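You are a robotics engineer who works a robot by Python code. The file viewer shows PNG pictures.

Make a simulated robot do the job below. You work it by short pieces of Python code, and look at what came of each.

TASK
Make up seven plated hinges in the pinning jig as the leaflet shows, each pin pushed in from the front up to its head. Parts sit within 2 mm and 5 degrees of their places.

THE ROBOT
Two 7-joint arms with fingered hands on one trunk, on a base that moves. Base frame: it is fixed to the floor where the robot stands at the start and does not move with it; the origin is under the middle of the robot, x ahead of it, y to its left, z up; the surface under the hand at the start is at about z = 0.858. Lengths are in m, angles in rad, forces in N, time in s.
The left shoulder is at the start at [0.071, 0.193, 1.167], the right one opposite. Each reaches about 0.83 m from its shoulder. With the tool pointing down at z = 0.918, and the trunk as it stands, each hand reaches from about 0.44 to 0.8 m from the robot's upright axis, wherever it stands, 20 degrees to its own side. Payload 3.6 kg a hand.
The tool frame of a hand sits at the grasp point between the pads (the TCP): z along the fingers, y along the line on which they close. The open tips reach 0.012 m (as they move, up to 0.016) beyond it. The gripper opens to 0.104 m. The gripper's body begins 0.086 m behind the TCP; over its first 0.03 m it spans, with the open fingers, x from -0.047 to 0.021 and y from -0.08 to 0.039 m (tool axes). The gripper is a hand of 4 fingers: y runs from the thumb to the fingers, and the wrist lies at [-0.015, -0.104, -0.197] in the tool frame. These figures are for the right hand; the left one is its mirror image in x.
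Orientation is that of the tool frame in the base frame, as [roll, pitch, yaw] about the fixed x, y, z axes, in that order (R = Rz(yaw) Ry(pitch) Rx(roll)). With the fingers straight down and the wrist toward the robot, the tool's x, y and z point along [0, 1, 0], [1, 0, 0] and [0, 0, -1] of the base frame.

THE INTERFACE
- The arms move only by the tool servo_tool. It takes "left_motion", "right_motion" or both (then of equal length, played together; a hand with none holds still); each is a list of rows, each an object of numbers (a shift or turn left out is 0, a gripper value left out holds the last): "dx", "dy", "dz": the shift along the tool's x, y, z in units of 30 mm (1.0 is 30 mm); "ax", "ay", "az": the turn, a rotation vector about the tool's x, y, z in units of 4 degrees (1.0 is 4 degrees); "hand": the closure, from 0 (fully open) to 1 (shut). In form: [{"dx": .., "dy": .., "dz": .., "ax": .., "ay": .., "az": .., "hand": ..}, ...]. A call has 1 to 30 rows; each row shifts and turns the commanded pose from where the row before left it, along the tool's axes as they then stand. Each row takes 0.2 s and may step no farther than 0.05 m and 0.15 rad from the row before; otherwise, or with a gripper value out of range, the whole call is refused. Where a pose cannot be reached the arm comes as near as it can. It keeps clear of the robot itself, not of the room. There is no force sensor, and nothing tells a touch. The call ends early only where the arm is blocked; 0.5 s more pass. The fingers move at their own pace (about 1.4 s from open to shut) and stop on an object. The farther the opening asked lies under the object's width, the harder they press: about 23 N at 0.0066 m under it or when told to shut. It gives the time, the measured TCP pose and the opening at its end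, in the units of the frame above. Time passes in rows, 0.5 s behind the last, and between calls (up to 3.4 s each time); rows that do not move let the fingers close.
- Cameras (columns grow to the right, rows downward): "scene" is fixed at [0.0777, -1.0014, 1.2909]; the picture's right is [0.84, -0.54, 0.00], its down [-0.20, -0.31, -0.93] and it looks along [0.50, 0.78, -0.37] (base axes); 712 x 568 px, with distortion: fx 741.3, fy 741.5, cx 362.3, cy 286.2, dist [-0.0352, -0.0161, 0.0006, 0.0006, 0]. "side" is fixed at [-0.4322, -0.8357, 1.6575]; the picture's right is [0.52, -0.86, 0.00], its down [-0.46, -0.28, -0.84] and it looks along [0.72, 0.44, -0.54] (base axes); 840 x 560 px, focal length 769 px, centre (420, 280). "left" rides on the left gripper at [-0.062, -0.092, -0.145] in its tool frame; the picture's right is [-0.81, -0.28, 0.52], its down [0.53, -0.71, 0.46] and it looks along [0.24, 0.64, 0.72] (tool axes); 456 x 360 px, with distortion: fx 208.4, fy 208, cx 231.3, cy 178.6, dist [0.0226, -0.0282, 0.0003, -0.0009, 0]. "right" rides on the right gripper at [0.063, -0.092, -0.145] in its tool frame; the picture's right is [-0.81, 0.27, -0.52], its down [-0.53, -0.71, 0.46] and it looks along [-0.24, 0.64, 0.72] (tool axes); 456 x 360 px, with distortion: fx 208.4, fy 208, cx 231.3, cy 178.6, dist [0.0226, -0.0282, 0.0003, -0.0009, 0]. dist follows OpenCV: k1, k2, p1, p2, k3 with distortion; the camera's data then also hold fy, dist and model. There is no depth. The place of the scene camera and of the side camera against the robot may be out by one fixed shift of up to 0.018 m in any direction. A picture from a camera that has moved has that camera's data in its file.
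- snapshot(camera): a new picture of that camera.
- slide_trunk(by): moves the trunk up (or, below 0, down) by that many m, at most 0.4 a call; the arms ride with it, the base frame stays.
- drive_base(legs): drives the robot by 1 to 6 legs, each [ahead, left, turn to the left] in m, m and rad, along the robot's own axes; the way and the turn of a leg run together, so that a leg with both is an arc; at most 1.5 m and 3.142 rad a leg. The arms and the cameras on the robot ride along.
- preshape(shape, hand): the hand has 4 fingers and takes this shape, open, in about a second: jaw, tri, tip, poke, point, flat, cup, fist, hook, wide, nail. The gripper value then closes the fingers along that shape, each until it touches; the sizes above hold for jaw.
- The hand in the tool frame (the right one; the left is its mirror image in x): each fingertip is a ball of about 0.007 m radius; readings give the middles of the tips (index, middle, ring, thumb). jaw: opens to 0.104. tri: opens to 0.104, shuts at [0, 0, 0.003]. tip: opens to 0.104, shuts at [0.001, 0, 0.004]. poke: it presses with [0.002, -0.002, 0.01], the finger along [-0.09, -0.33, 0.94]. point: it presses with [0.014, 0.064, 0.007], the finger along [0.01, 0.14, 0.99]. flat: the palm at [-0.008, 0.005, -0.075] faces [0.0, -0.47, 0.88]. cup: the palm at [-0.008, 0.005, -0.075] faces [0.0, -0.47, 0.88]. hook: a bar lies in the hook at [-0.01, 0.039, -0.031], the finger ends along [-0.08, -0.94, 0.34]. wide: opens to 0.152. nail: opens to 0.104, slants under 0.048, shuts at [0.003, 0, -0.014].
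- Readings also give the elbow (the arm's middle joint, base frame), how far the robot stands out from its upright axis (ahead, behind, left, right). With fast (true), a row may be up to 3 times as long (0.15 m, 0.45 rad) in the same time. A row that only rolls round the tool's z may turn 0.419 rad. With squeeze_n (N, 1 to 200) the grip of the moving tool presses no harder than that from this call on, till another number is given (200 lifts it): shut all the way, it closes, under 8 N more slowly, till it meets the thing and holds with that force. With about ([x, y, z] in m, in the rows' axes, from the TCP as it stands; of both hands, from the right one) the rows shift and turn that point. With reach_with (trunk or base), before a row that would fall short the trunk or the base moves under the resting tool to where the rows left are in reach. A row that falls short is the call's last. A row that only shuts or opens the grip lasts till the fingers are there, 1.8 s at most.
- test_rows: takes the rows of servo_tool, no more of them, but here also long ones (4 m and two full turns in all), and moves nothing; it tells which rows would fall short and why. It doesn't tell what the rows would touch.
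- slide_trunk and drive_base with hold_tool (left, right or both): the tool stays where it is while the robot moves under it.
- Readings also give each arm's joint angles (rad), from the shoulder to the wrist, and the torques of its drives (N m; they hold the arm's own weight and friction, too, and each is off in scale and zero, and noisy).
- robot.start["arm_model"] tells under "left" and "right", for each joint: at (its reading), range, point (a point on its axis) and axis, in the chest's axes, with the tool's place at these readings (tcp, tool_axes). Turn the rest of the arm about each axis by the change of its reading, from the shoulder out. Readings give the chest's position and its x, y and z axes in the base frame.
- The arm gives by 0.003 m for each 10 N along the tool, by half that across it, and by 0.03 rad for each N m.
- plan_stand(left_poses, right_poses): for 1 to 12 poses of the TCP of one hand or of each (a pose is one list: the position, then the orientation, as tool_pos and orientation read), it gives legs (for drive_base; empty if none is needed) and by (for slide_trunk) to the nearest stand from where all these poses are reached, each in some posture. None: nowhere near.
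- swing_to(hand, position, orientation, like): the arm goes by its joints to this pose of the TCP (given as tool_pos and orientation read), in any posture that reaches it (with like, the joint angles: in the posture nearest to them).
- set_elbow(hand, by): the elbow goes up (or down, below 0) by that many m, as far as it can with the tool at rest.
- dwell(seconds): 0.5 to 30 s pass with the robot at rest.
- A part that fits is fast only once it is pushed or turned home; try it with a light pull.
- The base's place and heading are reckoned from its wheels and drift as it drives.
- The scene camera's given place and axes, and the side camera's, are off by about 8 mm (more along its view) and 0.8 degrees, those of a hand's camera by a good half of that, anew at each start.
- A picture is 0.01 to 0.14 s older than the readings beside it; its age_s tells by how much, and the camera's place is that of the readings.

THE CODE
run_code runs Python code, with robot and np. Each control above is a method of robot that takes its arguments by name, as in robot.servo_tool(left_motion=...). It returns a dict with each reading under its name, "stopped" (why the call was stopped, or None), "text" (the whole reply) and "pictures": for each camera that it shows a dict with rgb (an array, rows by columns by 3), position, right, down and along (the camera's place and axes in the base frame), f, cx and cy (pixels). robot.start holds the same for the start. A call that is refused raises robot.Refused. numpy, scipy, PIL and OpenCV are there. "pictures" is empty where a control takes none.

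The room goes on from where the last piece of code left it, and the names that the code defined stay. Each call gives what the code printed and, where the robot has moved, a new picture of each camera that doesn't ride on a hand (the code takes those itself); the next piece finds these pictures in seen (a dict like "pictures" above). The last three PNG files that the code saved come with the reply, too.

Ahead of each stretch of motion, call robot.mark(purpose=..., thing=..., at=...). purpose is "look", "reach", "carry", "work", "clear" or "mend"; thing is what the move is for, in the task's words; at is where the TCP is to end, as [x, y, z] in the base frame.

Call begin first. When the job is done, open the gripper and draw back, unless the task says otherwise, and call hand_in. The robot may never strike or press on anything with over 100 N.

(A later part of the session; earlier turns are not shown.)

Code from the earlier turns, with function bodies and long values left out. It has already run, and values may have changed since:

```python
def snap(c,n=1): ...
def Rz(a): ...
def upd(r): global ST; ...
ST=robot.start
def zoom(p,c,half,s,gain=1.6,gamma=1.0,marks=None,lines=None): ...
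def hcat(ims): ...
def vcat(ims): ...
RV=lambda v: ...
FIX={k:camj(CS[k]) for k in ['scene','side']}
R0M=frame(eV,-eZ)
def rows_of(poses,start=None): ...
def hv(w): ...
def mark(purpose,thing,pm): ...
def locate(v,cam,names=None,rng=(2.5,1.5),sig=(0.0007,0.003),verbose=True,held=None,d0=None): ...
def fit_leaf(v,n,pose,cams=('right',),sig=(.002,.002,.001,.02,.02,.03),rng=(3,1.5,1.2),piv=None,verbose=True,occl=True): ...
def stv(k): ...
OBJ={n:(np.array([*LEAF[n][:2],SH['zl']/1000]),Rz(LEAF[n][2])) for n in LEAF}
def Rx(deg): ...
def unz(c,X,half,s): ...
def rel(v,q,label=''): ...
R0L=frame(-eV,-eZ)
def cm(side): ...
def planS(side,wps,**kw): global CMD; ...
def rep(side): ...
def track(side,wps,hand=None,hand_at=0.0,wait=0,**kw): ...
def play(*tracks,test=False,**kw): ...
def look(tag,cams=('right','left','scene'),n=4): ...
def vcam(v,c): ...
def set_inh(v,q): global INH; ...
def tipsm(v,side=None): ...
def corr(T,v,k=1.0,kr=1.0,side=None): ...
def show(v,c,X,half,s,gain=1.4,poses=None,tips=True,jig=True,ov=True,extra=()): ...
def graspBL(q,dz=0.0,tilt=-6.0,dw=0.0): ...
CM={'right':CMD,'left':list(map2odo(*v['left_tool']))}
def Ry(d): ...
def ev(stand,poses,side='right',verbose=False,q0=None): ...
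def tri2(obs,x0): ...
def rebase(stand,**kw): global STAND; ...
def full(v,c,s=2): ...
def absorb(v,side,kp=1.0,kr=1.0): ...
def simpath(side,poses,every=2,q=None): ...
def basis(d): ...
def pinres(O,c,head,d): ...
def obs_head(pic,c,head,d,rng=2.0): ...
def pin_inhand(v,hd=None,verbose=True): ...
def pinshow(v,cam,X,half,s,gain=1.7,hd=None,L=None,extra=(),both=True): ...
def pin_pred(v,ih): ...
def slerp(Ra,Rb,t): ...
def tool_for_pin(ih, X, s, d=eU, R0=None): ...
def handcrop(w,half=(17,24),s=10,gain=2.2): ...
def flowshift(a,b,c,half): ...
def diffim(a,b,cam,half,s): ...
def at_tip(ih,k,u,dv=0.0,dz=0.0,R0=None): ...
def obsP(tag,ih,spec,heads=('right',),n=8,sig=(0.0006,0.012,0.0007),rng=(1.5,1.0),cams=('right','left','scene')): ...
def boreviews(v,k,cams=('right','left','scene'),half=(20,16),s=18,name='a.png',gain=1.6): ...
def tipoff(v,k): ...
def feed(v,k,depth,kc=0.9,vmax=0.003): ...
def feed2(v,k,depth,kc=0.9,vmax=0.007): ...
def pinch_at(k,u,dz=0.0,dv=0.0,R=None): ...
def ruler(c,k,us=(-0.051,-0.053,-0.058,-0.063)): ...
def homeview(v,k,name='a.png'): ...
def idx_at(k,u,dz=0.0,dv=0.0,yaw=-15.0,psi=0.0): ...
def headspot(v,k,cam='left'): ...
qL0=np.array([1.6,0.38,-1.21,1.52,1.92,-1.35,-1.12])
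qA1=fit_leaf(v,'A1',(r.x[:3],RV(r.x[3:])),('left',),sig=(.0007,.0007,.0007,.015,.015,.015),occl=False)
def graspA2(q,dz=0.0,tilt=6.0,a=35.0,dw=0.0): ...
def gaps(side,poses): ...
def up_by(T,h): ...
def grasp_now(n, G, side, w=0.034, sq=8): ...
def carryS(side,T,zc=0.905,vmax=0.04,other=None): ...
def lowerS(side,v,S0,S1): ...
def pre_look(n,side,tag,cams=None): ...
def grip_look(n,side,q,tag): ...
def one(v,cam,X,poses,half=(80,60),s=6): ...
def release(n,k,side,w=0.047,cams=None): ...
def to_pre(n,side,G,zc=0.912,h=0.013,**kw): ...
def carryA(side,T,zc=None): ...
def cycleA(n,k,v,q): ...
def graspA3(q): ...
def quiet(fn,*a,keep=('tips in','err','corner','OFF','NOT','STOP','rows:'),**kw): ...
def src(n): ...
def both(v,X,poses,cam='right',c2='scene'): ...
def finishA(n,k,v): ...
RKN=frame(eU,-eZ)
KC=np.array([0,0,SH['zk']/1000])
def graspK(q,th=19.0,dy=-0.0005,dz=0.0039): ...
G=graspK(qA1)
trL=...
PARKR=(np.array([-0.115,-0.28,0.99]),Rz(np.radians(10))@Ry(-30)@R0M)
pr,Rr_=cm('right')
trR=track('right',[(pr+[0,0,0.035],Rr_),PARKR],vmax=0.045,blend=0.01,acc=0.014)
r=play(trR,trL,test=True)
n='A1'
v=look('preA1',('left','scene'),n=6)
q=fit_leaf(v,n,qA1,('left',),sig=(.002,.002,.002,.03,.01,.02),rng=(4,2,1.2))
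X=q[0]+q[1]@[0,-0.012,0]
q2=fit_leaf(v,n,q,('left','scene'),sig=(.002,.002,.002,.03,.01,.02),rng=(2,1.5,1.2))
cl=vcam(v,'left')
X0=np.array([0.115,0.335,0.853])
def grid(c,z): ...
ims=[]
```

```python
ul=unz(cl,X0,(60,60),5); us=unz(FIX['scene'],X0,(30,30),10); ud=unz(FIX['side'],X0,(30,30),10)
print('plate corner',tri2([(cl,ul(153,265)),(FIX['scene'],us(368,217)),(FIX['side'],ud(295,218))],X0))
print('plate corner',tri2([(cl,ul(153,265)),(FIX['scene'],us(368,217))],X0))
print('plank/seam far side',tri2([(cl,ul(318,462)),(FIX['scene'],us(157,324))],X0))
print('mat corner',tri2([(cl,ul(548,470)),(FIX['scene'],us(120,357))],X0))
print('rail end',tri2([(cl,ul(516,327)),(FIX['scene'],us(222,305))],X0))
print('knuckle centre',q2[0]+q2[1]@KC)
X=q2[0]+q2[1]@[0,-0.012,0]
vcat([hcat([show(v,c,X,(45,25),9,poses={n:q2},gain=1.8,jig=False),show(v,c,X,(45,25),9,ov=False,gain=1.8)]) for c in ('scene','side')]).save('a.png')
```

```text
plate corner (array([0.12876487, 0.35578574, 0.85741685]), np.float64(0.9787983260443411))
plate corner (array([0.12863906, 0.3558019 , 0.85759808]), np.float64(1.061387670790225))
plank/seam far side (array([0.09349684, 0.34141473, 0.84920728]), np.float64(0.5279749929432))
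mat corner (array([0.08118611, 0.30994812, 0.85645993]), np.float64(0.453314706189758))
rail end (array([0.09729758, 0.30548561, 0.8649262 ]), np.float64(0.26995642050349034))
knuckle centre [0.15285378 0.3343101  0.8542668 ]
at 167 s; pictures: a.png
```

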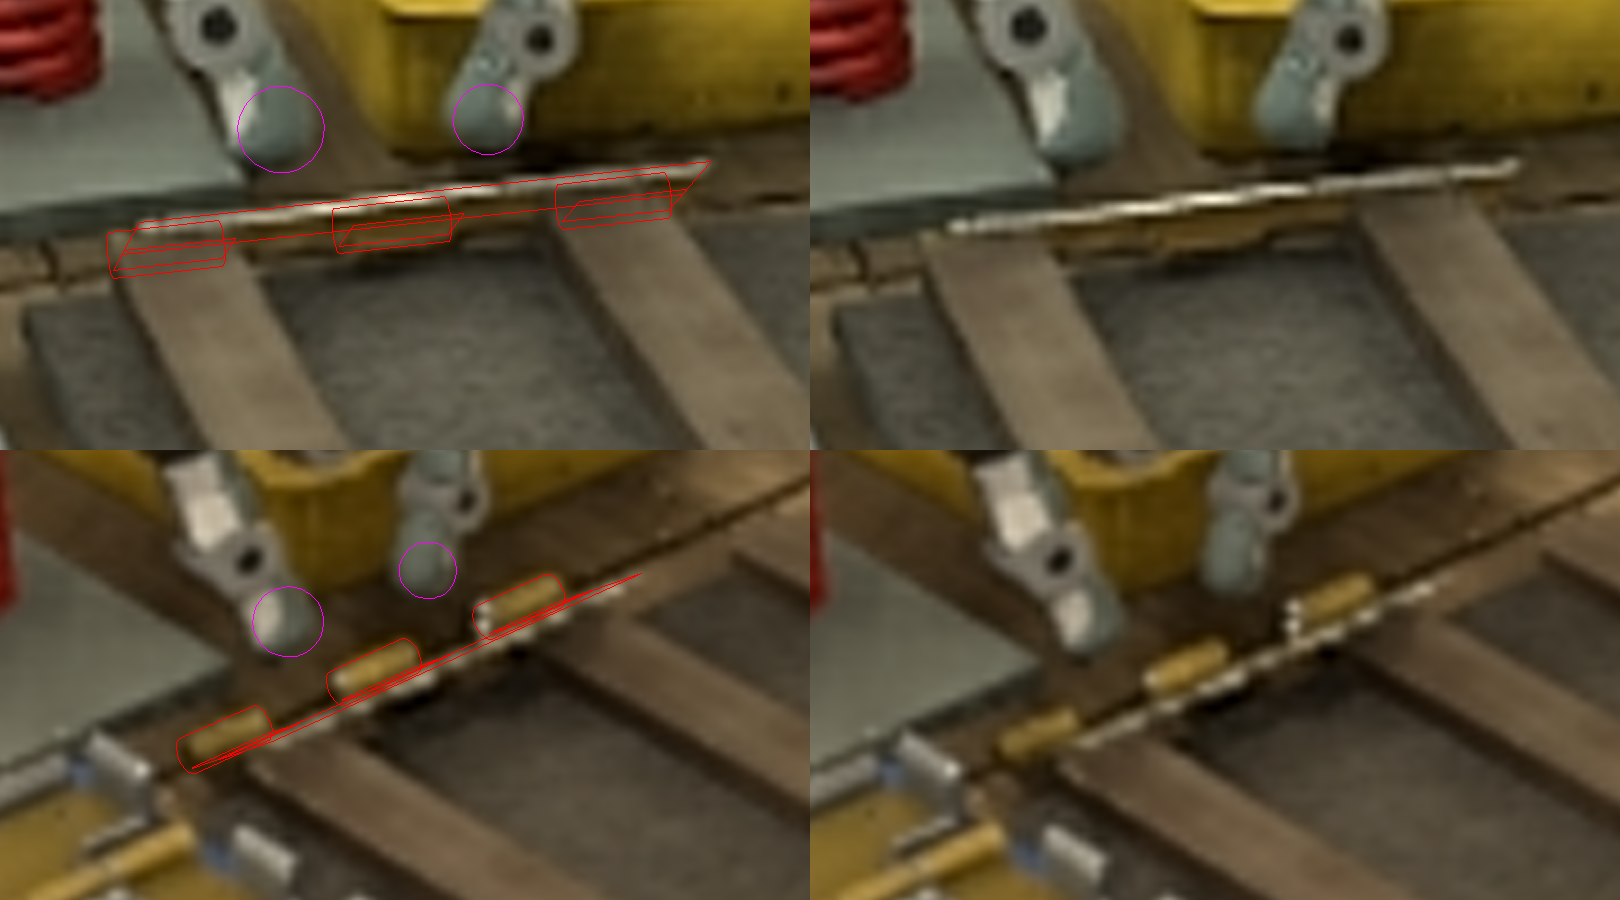

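```python
kc=q2[0]+q2[1]@KC; Rq=RV([np.radians(-31.4),0.001,0.004]); q=(kc-Rq@KC,Rq)
PCK=np.array([-0.0009,0.0004,0.0039])
def graspK(q,th=19.0,dy=-0.0005,dz=0.0036):
    o,R=q; Rt=R@Rx(th)@Ry(0.4)@RKN; return o+R@(KC+[0,dy,dz])-Rt@PCK,Rt
G=graspK(q); print('balls',[np.round((G[0]+G[1]@np.array(ST['left_fingertips'][i]))*1000,1) for i in (0,3)])
mark('reach','three-knuckle leaf',G[0])
Gc=corr(G,v,1.0,0.5); p0,R0=cm('left')
poses,_=planS('left',[(Gc[0]+[0,0,0.010],Gc[1]),Gc],vmax=0.006,vstart=0.004,vend=0.003,blend=0.001)
rows=rows_of(poses,tuple(CM['left']))+[{'hand':float(hv(0.0135))}]
upd(robot.servo_tool(left_motion=rows,squeeze_n=8)); CM['left'][0],CM['left'][1]=poses[-1]; rep('left')
v=look('gripA1',('left','scene','side'),n=6); locate(v,'left',rng=(6,3,1.5),sig=(0.002,0.005))
q=fit_leaf(v,n,q,('left',),sig=(.002,.002,.0007,.01,.01,.02),rng=(3,2,1.2)); rel(v,q); print(tipsm(v)); set_inh(v,q)
X=q[0]+q[1]@[0,-0.012,0]
both(v,X,{n:q},cam='left',c2='side')
```

```text
balls [array([171.1, 335.2, 856.9]), array([133.3, 335.9, 858.2])]
left t 169.1 tcp [154.3 328.9 861.7] meas-cmd mm [ 3.6 -6.4  0.2] mrad [ -5.2  -0.3 -12.6] width 16.0 elbow [-0.24  0.42  1.07]
   q [1.61, 0.7, -1.04, 1.01, 1.22, -0.9, 0.26] tips [[-0.5, 9.5, 1.8], [9.2, -3.5, -52.1], [-0.2, -7.8, 0.9]]
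left seen-prior mm [ 1.89  2.53 -0.63] mrad [-9.6 -3.1 -4.3] sd [0.15 0.27 0.42 1.27 2.3  1.26] n 19 349 rms 0.94
A1 at [151.8  332.43 851.77] deg [-31.42   0.1    0.24] | moved [-1.05 -0.4  -0.08] [-0.02  0.04 -0.  ] sd [0.69 1.71 0.67 0.57 0.55 0.88] {'left': 7} rms 1.32
  tips in leaf frame  [[10.2, -0.1, 8.6], [-2.5, -8.1, 62.9], [-7.1, -0.1, 9.7]]
[[162.0, 336.9, 859.1], [149.4, 358.3, 909.7], [144.7, 337.4, 860.1]]
at 169 s; pictures: scene, side, a.png
```

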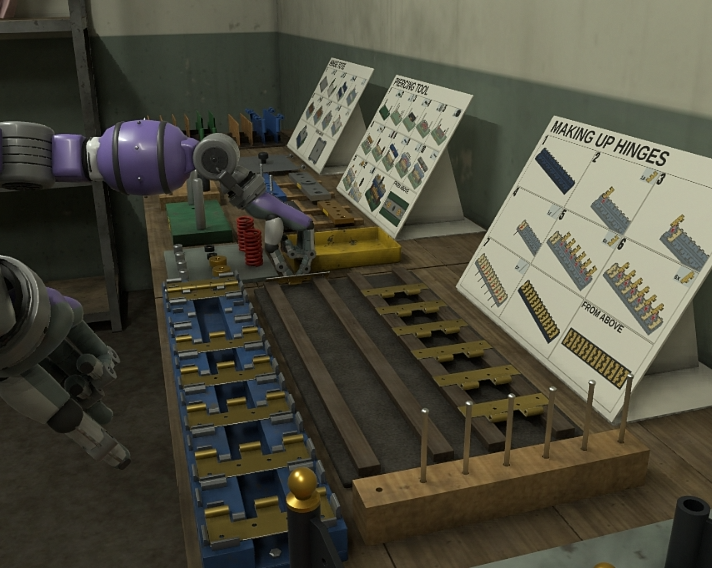

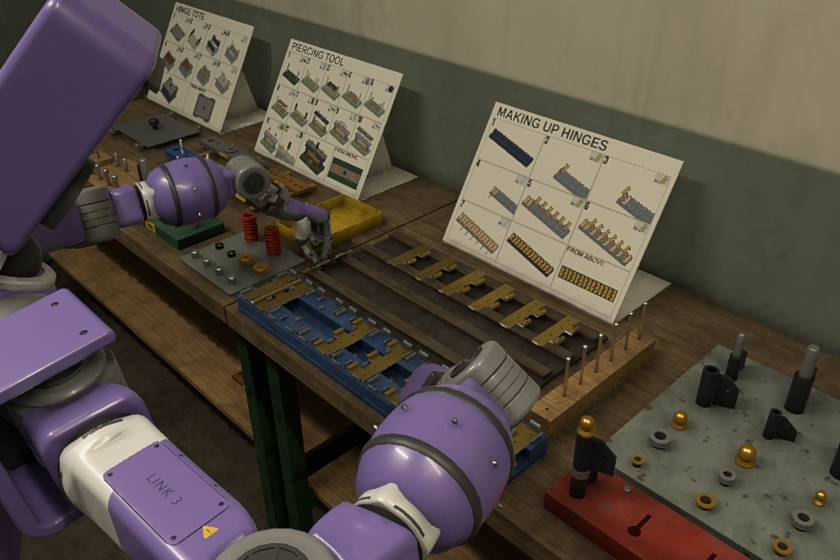

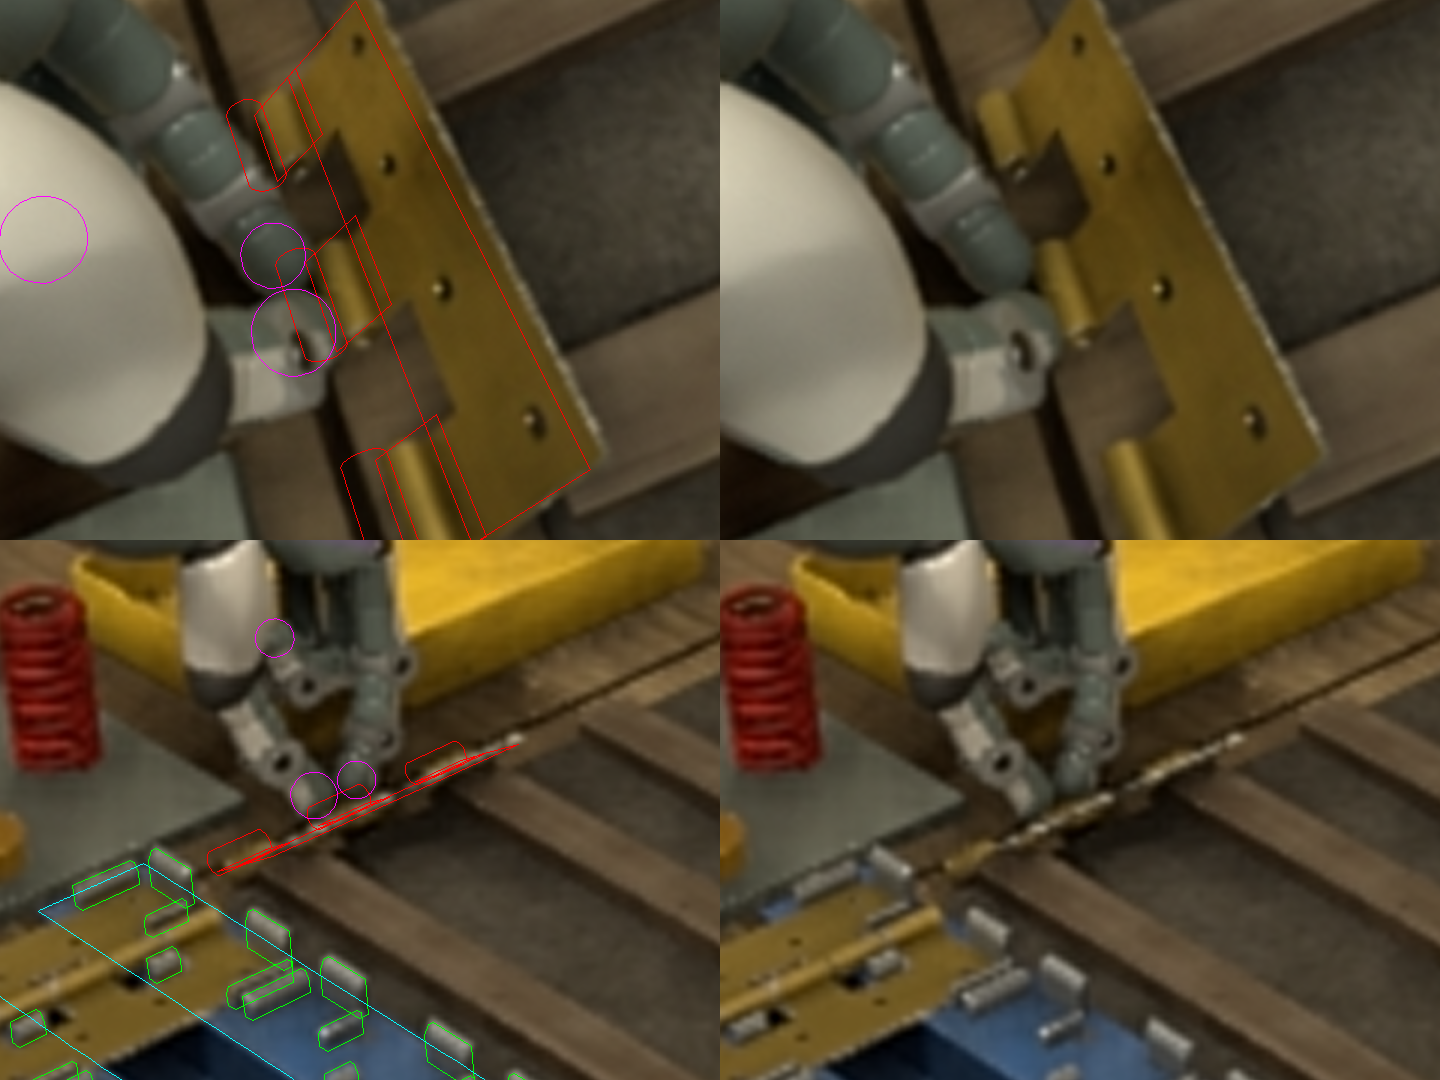

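```python
def lean(Kv,al,u=0.1529,zk=0.8543): R=Rx(-al); return np.array([u,Kv,zk])-R@KC,R
best=None
q=fit_leaf(v,n,lean(0.328,37.5),('left',),sig=(.003,.003,.0005,.06,.01,.03),rng=(5,3,2,1.2)); print('K',q[0]+q[1]@KC,'edge',q[0]+q[1]@[0,-0.0371,0]); rel(v,q)
cl=vcam(v,'left'); L=[]
for u in np.arange(0.09,0.215,0.01): L.append((cl.proj(np.c_[np.full(8,u),np.linspace(0.2,0.305,8),np.full(8,0.8678)]),(0,255,255) if round(u*100)%5 else (255,255,0)))
X=q[0]+q[1]@[0,-0.012,0]
hcat([show(v,'left',X,(80,70),5,poses={n:q},gain=1.8),zoom(v['left'],cl.proj(np.array([0.15,0.26,0.868])),(110,110),3.2,2.0,lines=L)]).save('a.png')
```

```text
A1 at [151.16 324.89 850.82] deg [-42.62  -0.46   0.  ] | moved [-1.79 -0.24  0.13] [-5.12 -0.43  0.15] sd [0.41 0.15 0.48 1.17 0.48 0.31] {'left': 30} rms 1.27
K [0.15114123 0.32679926 0.85290267] edge [0.15105814 0.29758667 0.8759463 ]
  tips in leaf frame  [[10.9, 3.3, 14.1], [-1.2, -15.3, 66.0], [-6.4, 2.9, 15.3]]
at 169 s; pictures: a.png
```

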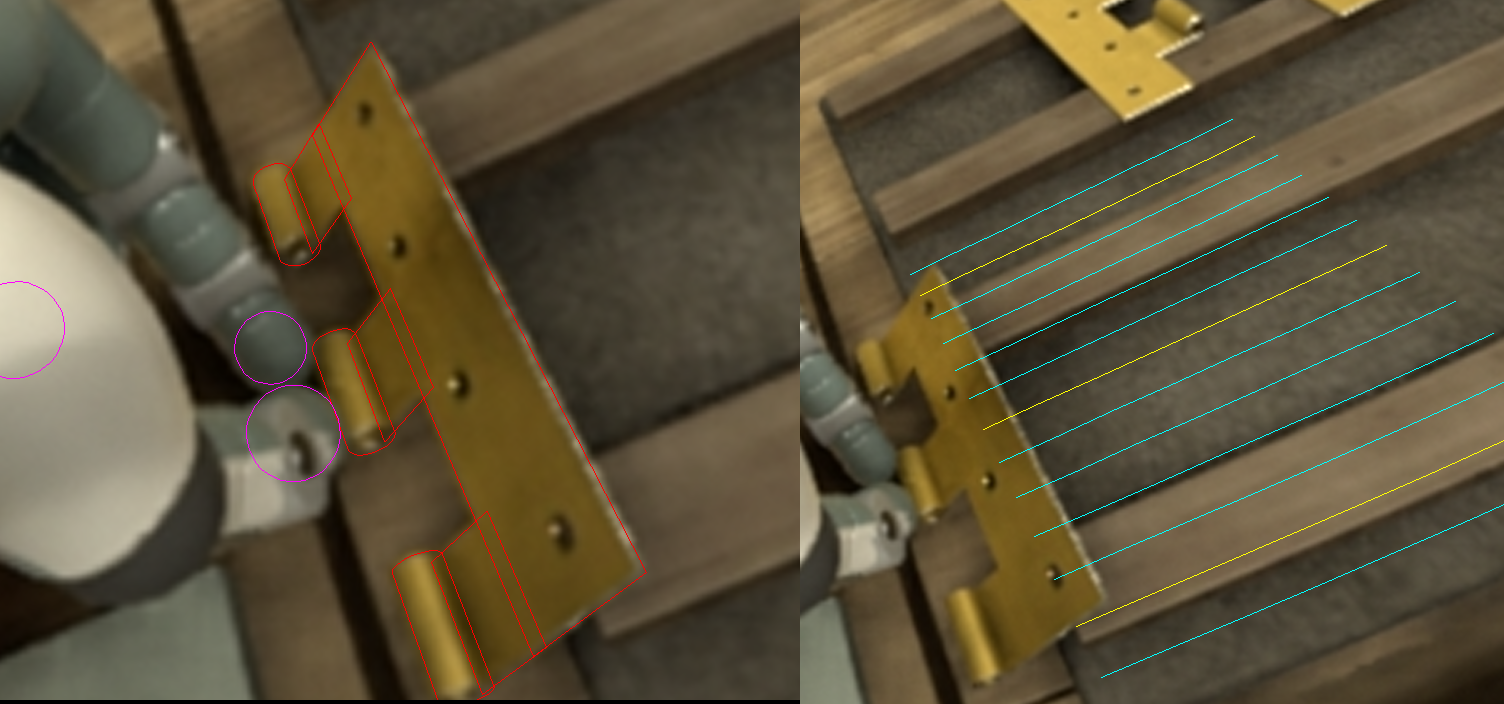

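```python
absorb(v,'left',0.9,[.3,.3,.6])
qS=lean(0.3188,58,u=0.1513,zk=0.8533)
PCF=np.array([0,0.0003,0.0033])
def graspF(q,d=0.0075):
    o,R=q; Rt=R@Rx(90)@R0L; return o+R@np.array([0,-0.0371+d,-0.00065])-Rt@PCF,Rt
GF=graspF(qS); print(GF[0],np.round(GF[1],3))
back=lambda T,s:(T[0]-s*T[1][:,2],T[1])
p0,R0=cm('left')
t1=track('left',[(p0+[0,-0.002,-0.002],R0),(p0+[0,-0.0085,-0.002],R0)],vmax=0.003,vstart=0.003,vend=0.002,blend=0.001)
keep=[x.copy() for x in CM['left']]; CM['left'][0],CM['left'][1]=t1[1][-1]
t2=track('left',[(p0+[0,-0.005,0.04],R0),back(GF,0.05)],vmax=0.035,wmax=0.14,blend=0.01)
CM['left'][0],CM['left'][1]=keep
tr=('left',t1[1]+t2[1],{}); simpath('left',tr[1]); play(tr,test=True)
for th in (6,32,45): print(th,ev((-0.545,0.05,0),[([0.15,0.19,0.89],Rx(th)@R0L)],'left',verbose=True,q0=qL0),ev((-0.545,0.05,0),[([0.0,0.16,0.89],Rx(th)@R0L)],'left',q0=qL0))
```

```text
[0.1513     0.298673   0.87951823] [[ 1.     0.     0.   ]
 [ 0.    -0.848  0.53 ]
 [ 0.    -0.53  -0.848]]
0 tcp [152 336 859] wrist [  50  393 1050] elbow [-237  426 1064] m 0.97 e 0.0000 [ 1.6   0.71 -1.04  1.01  1.22 -0.89  0.27]
2 tcp [152 331 859] wrist [  50  388 1049] elbow [-237  424 1063] m 0.98 e 0.0000 [ 1.6   0.71 -1.03  1.02  1.2  -0.9   0.28]
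4 tcp [152 330 870] wrist [  50  387 1060] elbow [-236  426 1067] m 1.00 e 0.0000 [ 1.61  0.71 -1.02  1.04  1.19 -0.92  0.3 ]
6 tcp [152 329 902] wrist [  59  388 1096] elbow [-227  423 1084] m 0.98 e 0.0000 [ 1.68  0.7  -1.02  1.01  1.25 -1.02  0.16]
8 tcp [152 319 906] wrist [  82  380 1109] elbow [-206  396 1097] m 0.80 e 0.0000 [ 1.76  0.6  -1.03  0.83  1.34 -1.12 -0.19]
10 tcp [152 310 909] wrist [ 105  366 1120] elbow [-184  359 1115] m 0.56 e 0.0000 [ 1.85  0.47 -1.05  0.6   1.38 -1.23 -0.54]
12 tcp [152 300 912] wrist [ 127  345 1129] elbow [-161  285 1152] m 0.23 e 0.0041 [ 1.95  0.29 -1.07  0.27  1.38 -1.32 -0.91]
14 tcp [152 291 915] wrist [ 145  319 1137] elbow [-158  259 1161] m 0.25 e 0.0185 [ 1.96  0.25 -1.11  0.28  1.35 -1.41 -1.08]
16 tcp [151 282 919] wrist [ 158  289 1142] elbow [-157  243 1163] m 0.25 e 0.0278 [ 1.97  0.2  -1.15  0.28  1.31 -1.49 -1.26]
18 tcp [151 275 921] wrist [ 164  266 1144] elbow [-158  231 1163] m 0.25 e 0.0323 [ 1.98  0.17 -1.18  0.28  1.28 -1.54 -1.39]
20 tcp [151 272 922] wrist [ 166  256 1144] elbow [-158  226 1163] m 0.25 e 0.0337 [ 1.98  0.15 -1.19  0.28  1.26 -1.56 -1.45]
21 rows: left hand would fall short: row 13, 14, 15, 16, 17, 18, 19 (row 13: the arm is stretched; short by 0.002 m and 0.052 rad; no clear posture reaches the last pose from here; it does with the base 0.1 m ahead and 0.0 to the left; it does with the tool turned by [-0.122, -0.436, -0.279] rad about the base axes; with reach_with the robot looks for a place from which the rows are in reach)
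[0.15 0.19 0.89] -0.38 td 0.502 [ 1.94  0.06 -1.19  0.03  1.73 -1.47 -1.66] elbow [-0.16  0.27  1.13]
6 -0.38 0.72
[0.15 0.19 0.89] -0.39 td 0.473 [ 1.97 -0.09 -1.42  0.03  1.49 -1.45 -1.46] elbow [-0.16  0.22  1.14]
32 -0.39 0.57
[0.15 0.19 0.89] -0.46 td 0.460 [ 1.96 -0.16 -1.55  0.03  1.38 -1.47 -1.36] elbow [-0.17  0.2   1.13]
45 -0.46 0.48
at 169 s; pictures: scene, side
```

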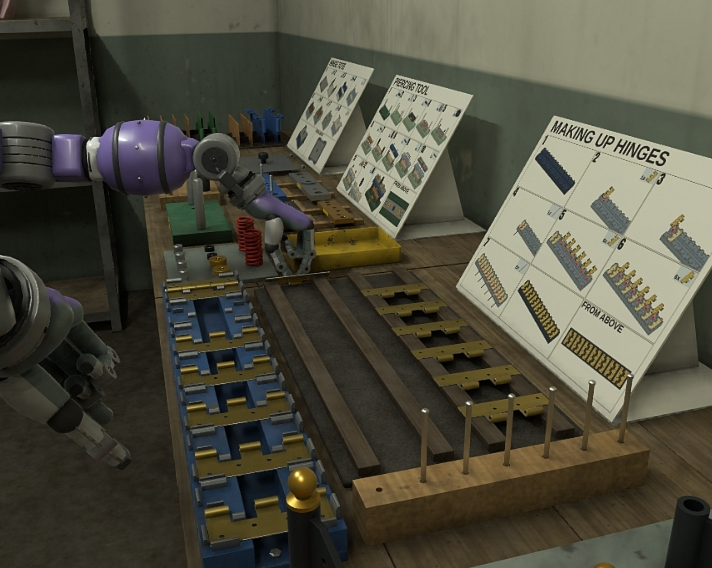

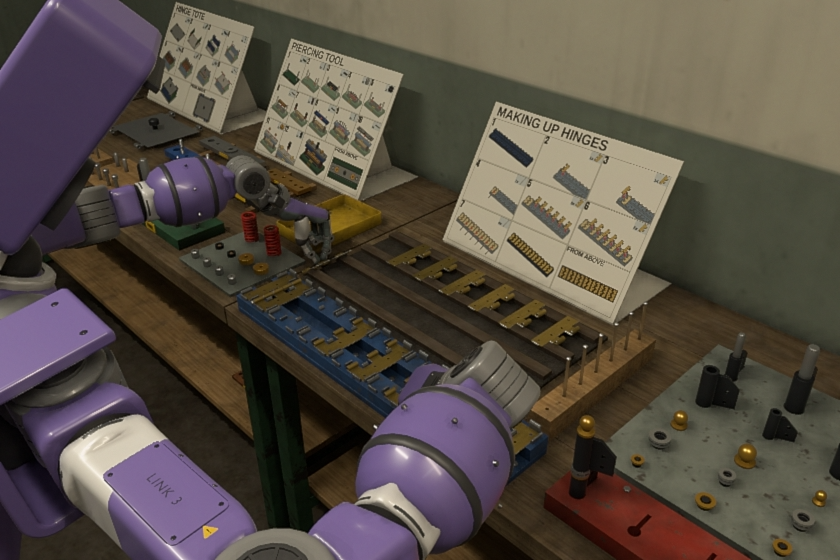

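```python
PA=[(GF[0]+[0,-0.026,0.043],GF[1]),GF,(np.array([0.151,0.27,0.905]),Rx(38)@R0L),(np.array([0.151,0.235,0.89]),Rx(45)@R0L),(np.array([0.151,0.24,0.873]),Rx(6)@R0L),(np.array([0,0.158,0.915]),Rx(6)@R0L),(np.array([0,0.158,0.889]),Rx(6)@R0L)]
PB=[]
for i in (2,4,7):
    g=graspBL(OBJ['B%d'%i]); PB+=[g,up_by(g,0.04),(np.array([0,stv(i)+0.017,0.92]),g[1]),(np.array([0,stv(i)+0.017,0.895]),g[1])]
res_=[]
for h in (-0.3,-0.4,-0.5,-0.6):
    for u in (-0.44,-0.42,-0.40,-0.385):
        for vv in (-0.02,0.02,0.06,0.10):
            a=ev((u,vv,h),PA,'left',q0=qL0); b=ev((u,vv,h),PB,'left',q0=qL0); res_.append((min(a,b),a,b,u,vv,h))
res_.sort(reverse=True); print(*res_[:14],sep='\n')
ev(res_[0][3:],PA+PB,'left',q0=qL0,verbose=True)
```

```text
(0.13, 0.2, 0.13, -0.385, -0.02, -0.3)
(0.12, 0.18, 0.12, -0.42, 0.02, -0.6)
(0.1, 0.19, 0.1, -0.4, -0.02, -0.5)
(0.1, 0.13, 0.1, -0.4, 0.02, -0.5)
(0.1, 0.12, 0.1, -0.385, 0.02, -0.4)
(0.1, 0.1, 0.11, -0.4, 0.06, -0.5)
(0.09, 0.17, 0.09, -0.385, -0.02, -0.4)
(0.09, 0.14, 0.09, -0.42, 0.06, -0.6)
(0.06, 0.18, 0.06, -0.4, -0.02, -0.6)
(0.06, 0.07, 0.06, -0.4, 0.06, -0.6)
(0.05, 0.14, 0.05, -0.385, -0.02, -0.5)
(0.05, 0.11, 0.05, -0.4, 0.02, -0.6)
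(0.04, 0.08, 0.04, -0.385, 0.02, -0.5)
(0.04, 0.04, 0.09, -0.4, 0.1, -0.6)
[0.151 0.273 0.923] 0.49 td 0.518 [ 1.75  1.36 -1.28  1.69  1.58 -1.52 -0.95] elbow [-0.08  0.4   1.15]
[0.151 0.299 0.88 ] 0.60 td 0.531 [ 1.65  1.38 -1.29  1.63  1.56 -1.4  -1.04] elbow [-0.09  0.41  1.14]
[0.151 0.27  0.905] 0.48 td 0.512 [ 1.78  1.31 -1.36  1.71  1.48 -1.53 -0.87] elbow [-0.07  0.39  1.14]
[0.151 0.235 0.89 ] 0.45 td 0.496 [ 1.86  1.18 -1.51  1.74  1.38 -1.56 -0.71] elbow [-0.04  0.37  1.14]
[0.151 0.24  0.873] 0.81 td 0.547 [ 1.53  1.41 -1.24  1.54  2.03 -1.19 -1.3 ] elbow [-0.1   0.41  1.14]
[0.    0.158 0.915] 0.20 td 0.428 [ 1.46  1.73 -1.2   2.31  1.89 -0.94 -0.83] elbow [-0.18  0.44  1.19]
[0.    0.158 0.889] 0.22 td 0.434 [ 1.37  1.7  -1.2   2.29  1.84 -0.87 -0.85] elbow [-0.17  0.44  1.18]
[0.281 0.204 0.874] 0.13 td 0.598 [ 1.68  0.8  -0.95  0.48  1.9  -1.57 -1.69] elbow [0.01 0.28 1.09]
[0.281 0.204 0.914] 0.25 td 0.595 [ 1.71  0.86 -0.93  0.6   1.89 -1.6  -1.59] elbow [0.01 0.29 1.11]
[0.    0.191 0.92 ] 0.34 td 0.476 [ 1.46  1.87 -1.33  2.17  2.32 -0.88 -1.37] elbow [-0.22  0.45  1.21]
[0.    0.191 0.895] 0.36 td 0.482 [ 1.58  1.84 -1.49  2.15  2.27 -0.85 -1.38] elbow [-0.21  0.45  1.19]
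[0.281 0.059 0.874] 0.52 td 0.559 [ 1.64  0.74 -1.04  0.87  1.91 -1.31 -1.32] elbow [0.02 0.26 1.08]
[0.281 0.059 0.914] 0.58 td 0.554 [ 1.66  0.76 -0.96  0.93  1.85 -1.38 -1.24] elbow [0.02 0.26 1.09]
[0.    0.017 0.92 ] 0.15 td 0.368 [ 1.27  1.35 -0.96  2.36  1.62 -0.86 -0.42] elbow [-0.1   0.41  1.11]
[0.    0.017 0.895] 0.17 td 0.376 [ 1.2   1.34 -0.97  2.34  1.56 -0.81 -0.44] elbow [-0.1   0.41  1.1 ]
[ 0.281 -0.157  0.874] 0.19 td 0.507 [ 1.73  0.21 -0.94  0.54  1.61 -1.2  -1.17] elbow [0.04 0.09 1.08]
[ 0.281 -0.157  0.914] 0.29 td 0.503 [ 1.77  0.25 -0.94  0.64  1.6  -1.25 -1.08] elbow [0.04 0.11 1.09]
[ 0.    -0.245  0.92 ] 0.57 td 0.343 [ 1.59  0.42 -1.24  1.95  1.1  -1.09  0.14] elbow [0.03 0.16 1.04]
[ 0.    -0.245  0.895] 0.59 td 0.355 [ 1.56  0.43 -1.28  1.93  1.07 -1.03  0.13] elbow [0.02 0.17 1.03]
at 169 s; pictures: none, as the robot has not moved
```

```python
for st_ in [(-0.40,0.0,-0.5),(-0.405,0.0,-0.52),(-0.41,0.005,-0.55),(-0.40,0.0,-0.47)]:
    print(st_,ev(st_,PA,'left',q0=qL0),ev(st_,PB,'left',q0=qL0))
p0,R0=cm('left')
mark('mend','three-knuckle leaf',p0+[0,-0.0085,-0.002])
keep=[x.copy() for x in CM['left']]; CM['left'][0],CM['left'][1]=t1[1][-1]
MID=(np.array([0.148,0.315,0.922]),slerp(R0,GF[1],0.28))
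t2=track('left',[(p0+[0,-0.006,0.035],R0),MID],vmax=0.035,wmax=0.14,blend=0.008)
CM['left'][0],CM['left'][1]=keep
tr=('left',t1[1]+[t1[1][-1]]+t2[1],{}); r=play(tr,test=True); assert 'every row' in r['text']
play(tr)
v=look('pushA1',('left','scene','side'),n=5); locate(v,'left',rng=(6,3,1.5),sig=(0.002,0.005))
q=fit_leaf(v,n,qS,('left','scene'),sig=(.003,.003,.001,.1,.01,.03),rng=(5,3,2,1.2)); print('K',q[0]+q[1]@KC,'edge',q[0]+q[1]@[0,-0.0371,0])
X=q[0]+q[1]@[0,-0.016,0]; both(v,X,{n:q},cam='left')
```

```text
(-0.4, 0.0, -0.5) 0.16 0.1
(-0.405, 0.0, -0.52) 0.17 0.11
(-0.41, 0.005, -0.55) 0.18 0.11
(-0.4, 0.0, -0.47) 0.17 0.11
13 rows: every row is in reach
left t 172.2 tcp [149.3 306.8 923. ] meas-cmd mm [ 1.4 -8.2  1. ] mrad [ 4.2  2.6 -7.6] width 15.3 elbow [-0.2   0.39  1.11]
   q [1.8, 0.57, -1.04, 0.82, 1.34, -1.2, -0.27] tips [[-0.6, 14.3, 4.3], [8.8, -3.9, -47.2], [0.5, -15.2, 2.0]]
left seen-prior mm [-0.96 -1.23  0.89] mrad [1.  1.4 3.1] sd [0.17 0.11 0.34 1.3  1.8  0.61] n 198 376 rms 0.99
A1 at [151.64 316.2  851.78] deg [-58.16   0.08  -0.15] | moved [ 0.31 -0.15  0.  ] [-0.16  0.   -0.16] sd [0.95 1.53 1.   5.   0.57 1.67] {'left': 6, 'scene': 0} rms 1.51
K [0.15165093 0.31860406 0.85326718] edge [0.15158888 0.29663267 0.88329459]
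at 172 s; pictures: scene, side, a.png
```

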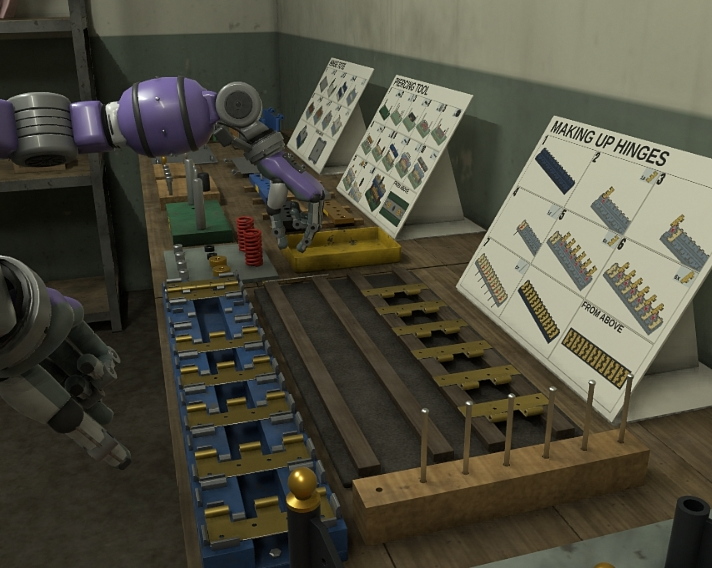

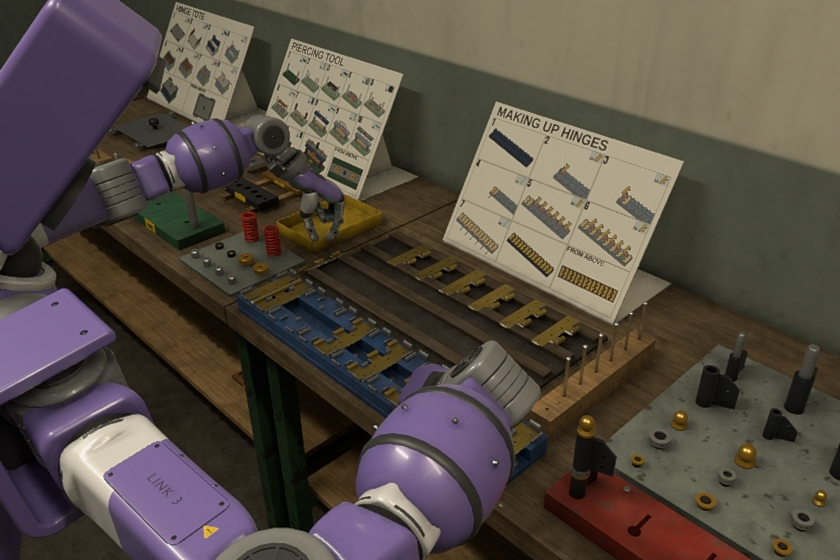

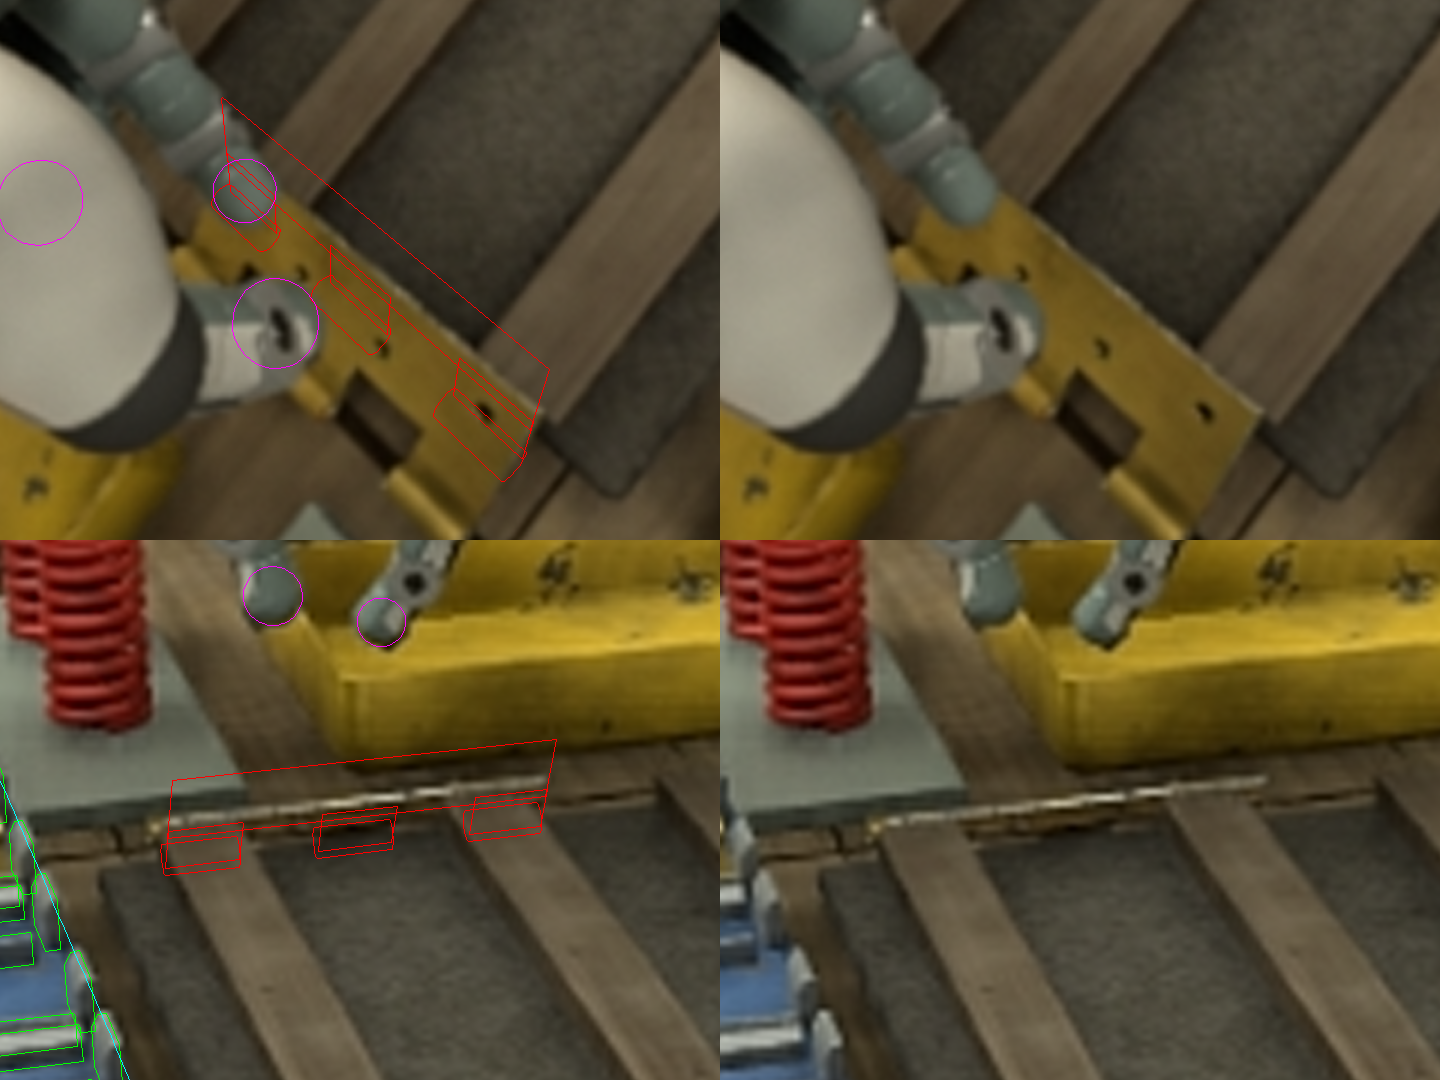

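```python
q=fit_leaf(v,n,lean(0.3375,28,u=0.149,zk=0.853),('left',),sig=(.003,.003,.0015,.06,.02,.03),rng=(6,4,2,1.2)); print('K',q[0]+q[1]@KC,'edge',q[0]+q[1]@[0,-0.0371,0])
X=q[0]+q[1]@[0,-0.016,0]
vcat([hcat([show(v,c,X,h,s,poses={n:q},gain=1.8,jig=False),show(v,c,X,h,s,ov=False,gain=1.8)]) for c,h,s in (('left',(60,50),6.75),('scene',(45,20),9),('side',(45,25),9))]).save('a.png')
```

```text
A1 at [151.11 337.29 849.59] deg [-31.    -0.18   0.01] | moved [ 2.1   1.64 -0.01] [-3.   -0.17  0.05] sd [0.5  0.22 1.34 1.01 0.86 0.34] {'left': 68} rms 0.88
K [0.15110259 0.3387494  0.85200859] edge [0.15108671 0.30549241 0.86869282]
at 172 s; pictures: a.png
```

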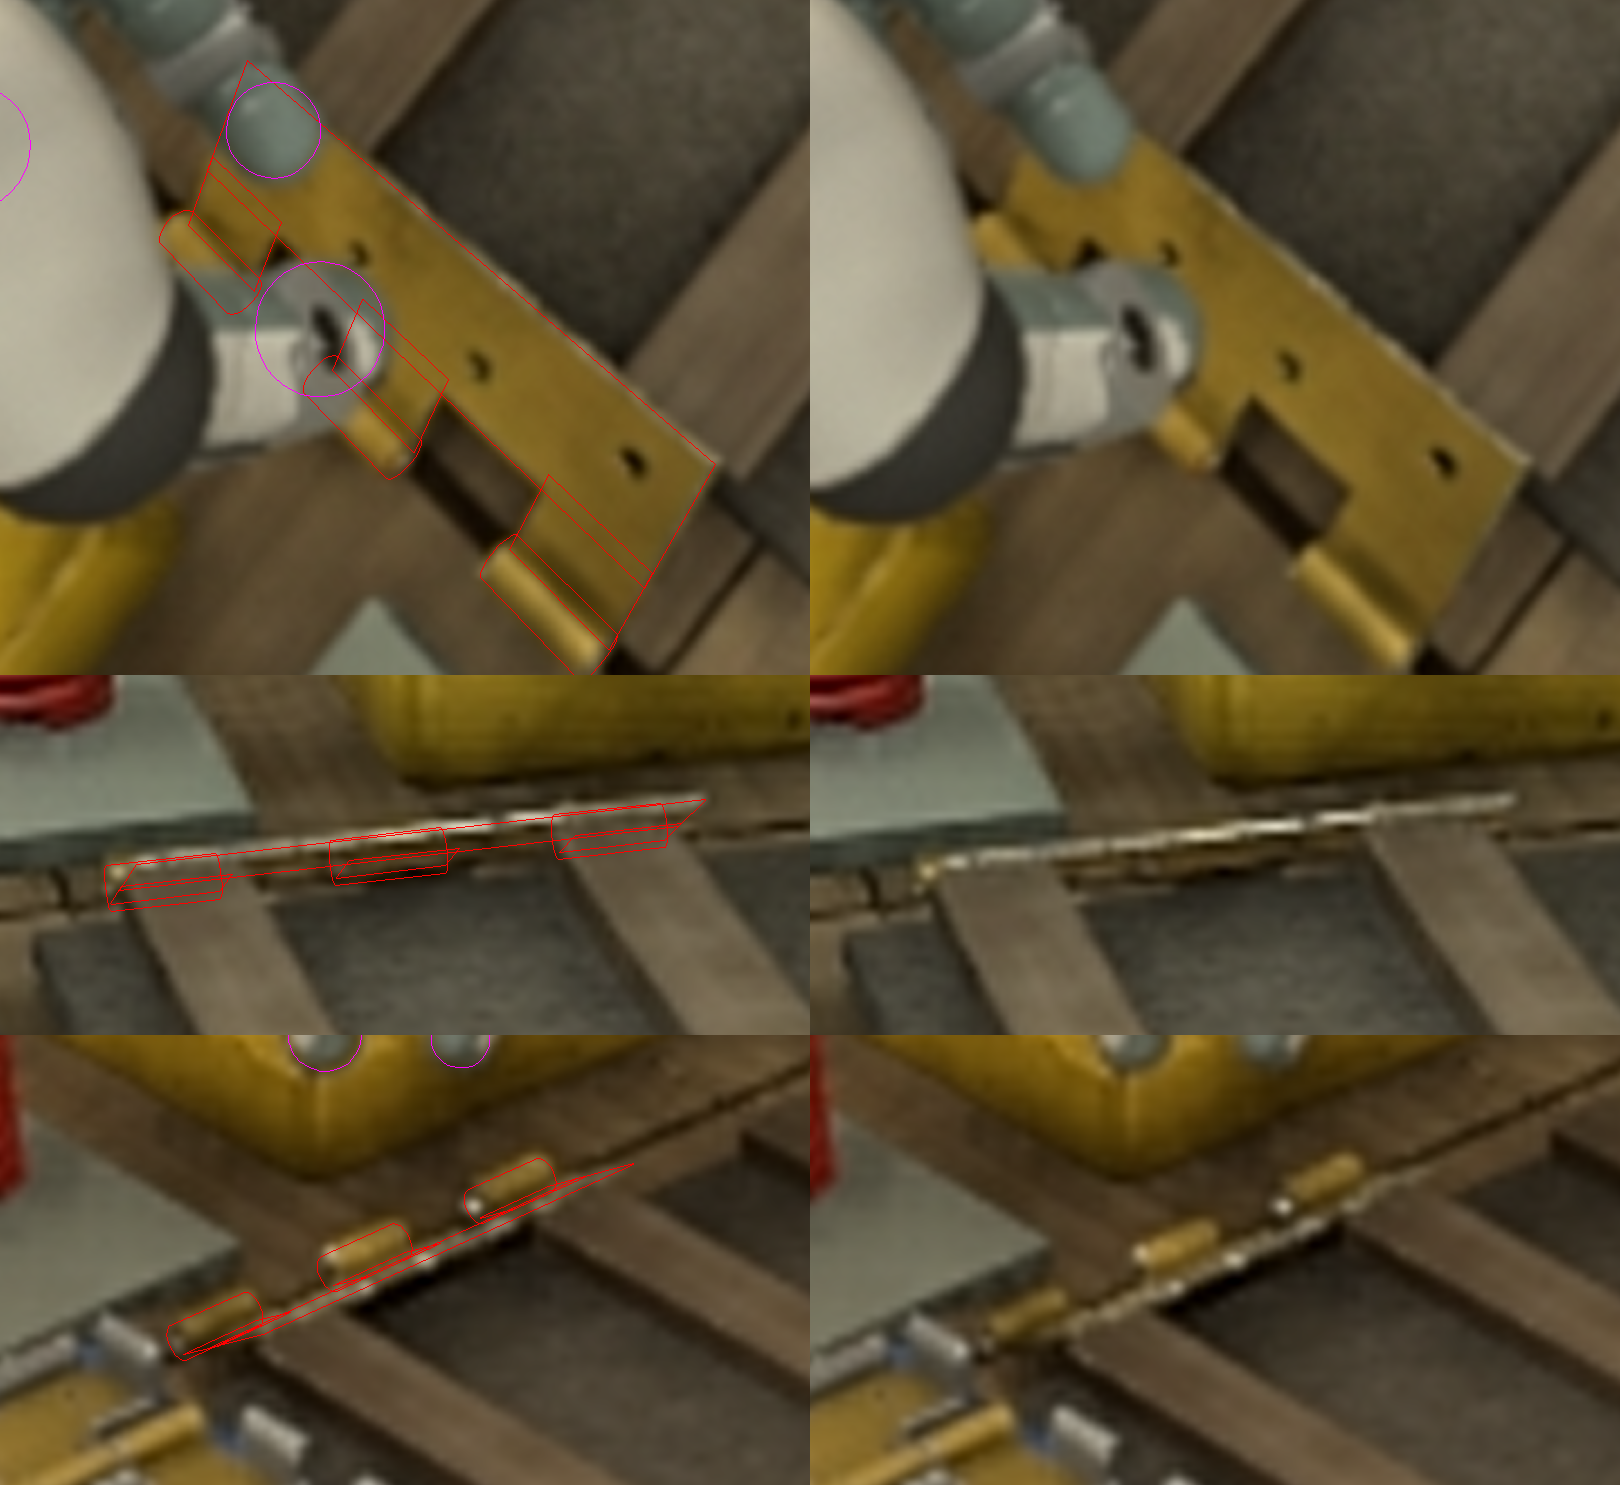

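```python
qA1=(lambda R:(np.array([0.1511,0.3386,0.8526])-R@KC,R))(Rx(-30.5))
QB=(-0.405,0.0,-0.52)
mark('reach','three-knuckle leaf',cm('left')[0])
rebase(QB,hold_tool='left'); print(ST['text'].split('\n')[0], ST.get('stopped'))
v=look('standB',('left','scene','right'),n=5); locate(v,'left',rng=(10,6,3,1.5),sig=(0.006,0.012))
full(v,'left').save('a.png'); print(ST['stands out'],ST['chest position'])
```

```text
right t 177.1 tcp [-208.5 -507.9  989.6] meas-cmd mm [-4.1  3.6 -0.5] mrad [  1.7  -1.8 -15.7] width 47.3 elbow [-0.6  -0.48  1.16]
   q [2.18, 1.64, -1.66, 1.93, 2.24, -1.1, -1.79] tips [[-0.3, 30.5, 3.2], [-9.2, -4.0, -47.0], [0.9, -31.1, 2.9]]
left t 177.1 tcp [154.  297.2 923.3] meas-cmd mm [  6.  -17.8   1.3] mrad [  1.7  -2.8 -21.2] width 15.3 elbow [-0.16  0.42  1.24]
   q [1.36, 2.04, -1.29, 1.84, 1.97, -0.63, -0.22] tips [[-0.6, 14.3, 4.3], [8.8, -3.9, -47.2], [0.5, -15.2, 2.0]]
base [-0.406 -0.005  0.   ] -30.66
time_s: 177.1 None
left seen-prior mm [ 0.1  -4.42  0.62] mrad [-2.  -1.9  1.3] sd [0.17 0.11 0.36 1.41 1.99 0.61] n 175 365 rms 0.95
[0.449, 0.26, 0.629, 0.583] [-0.0078, -0.2037, 1.173]
at 177 s; pictures: scene, side, a.png
```

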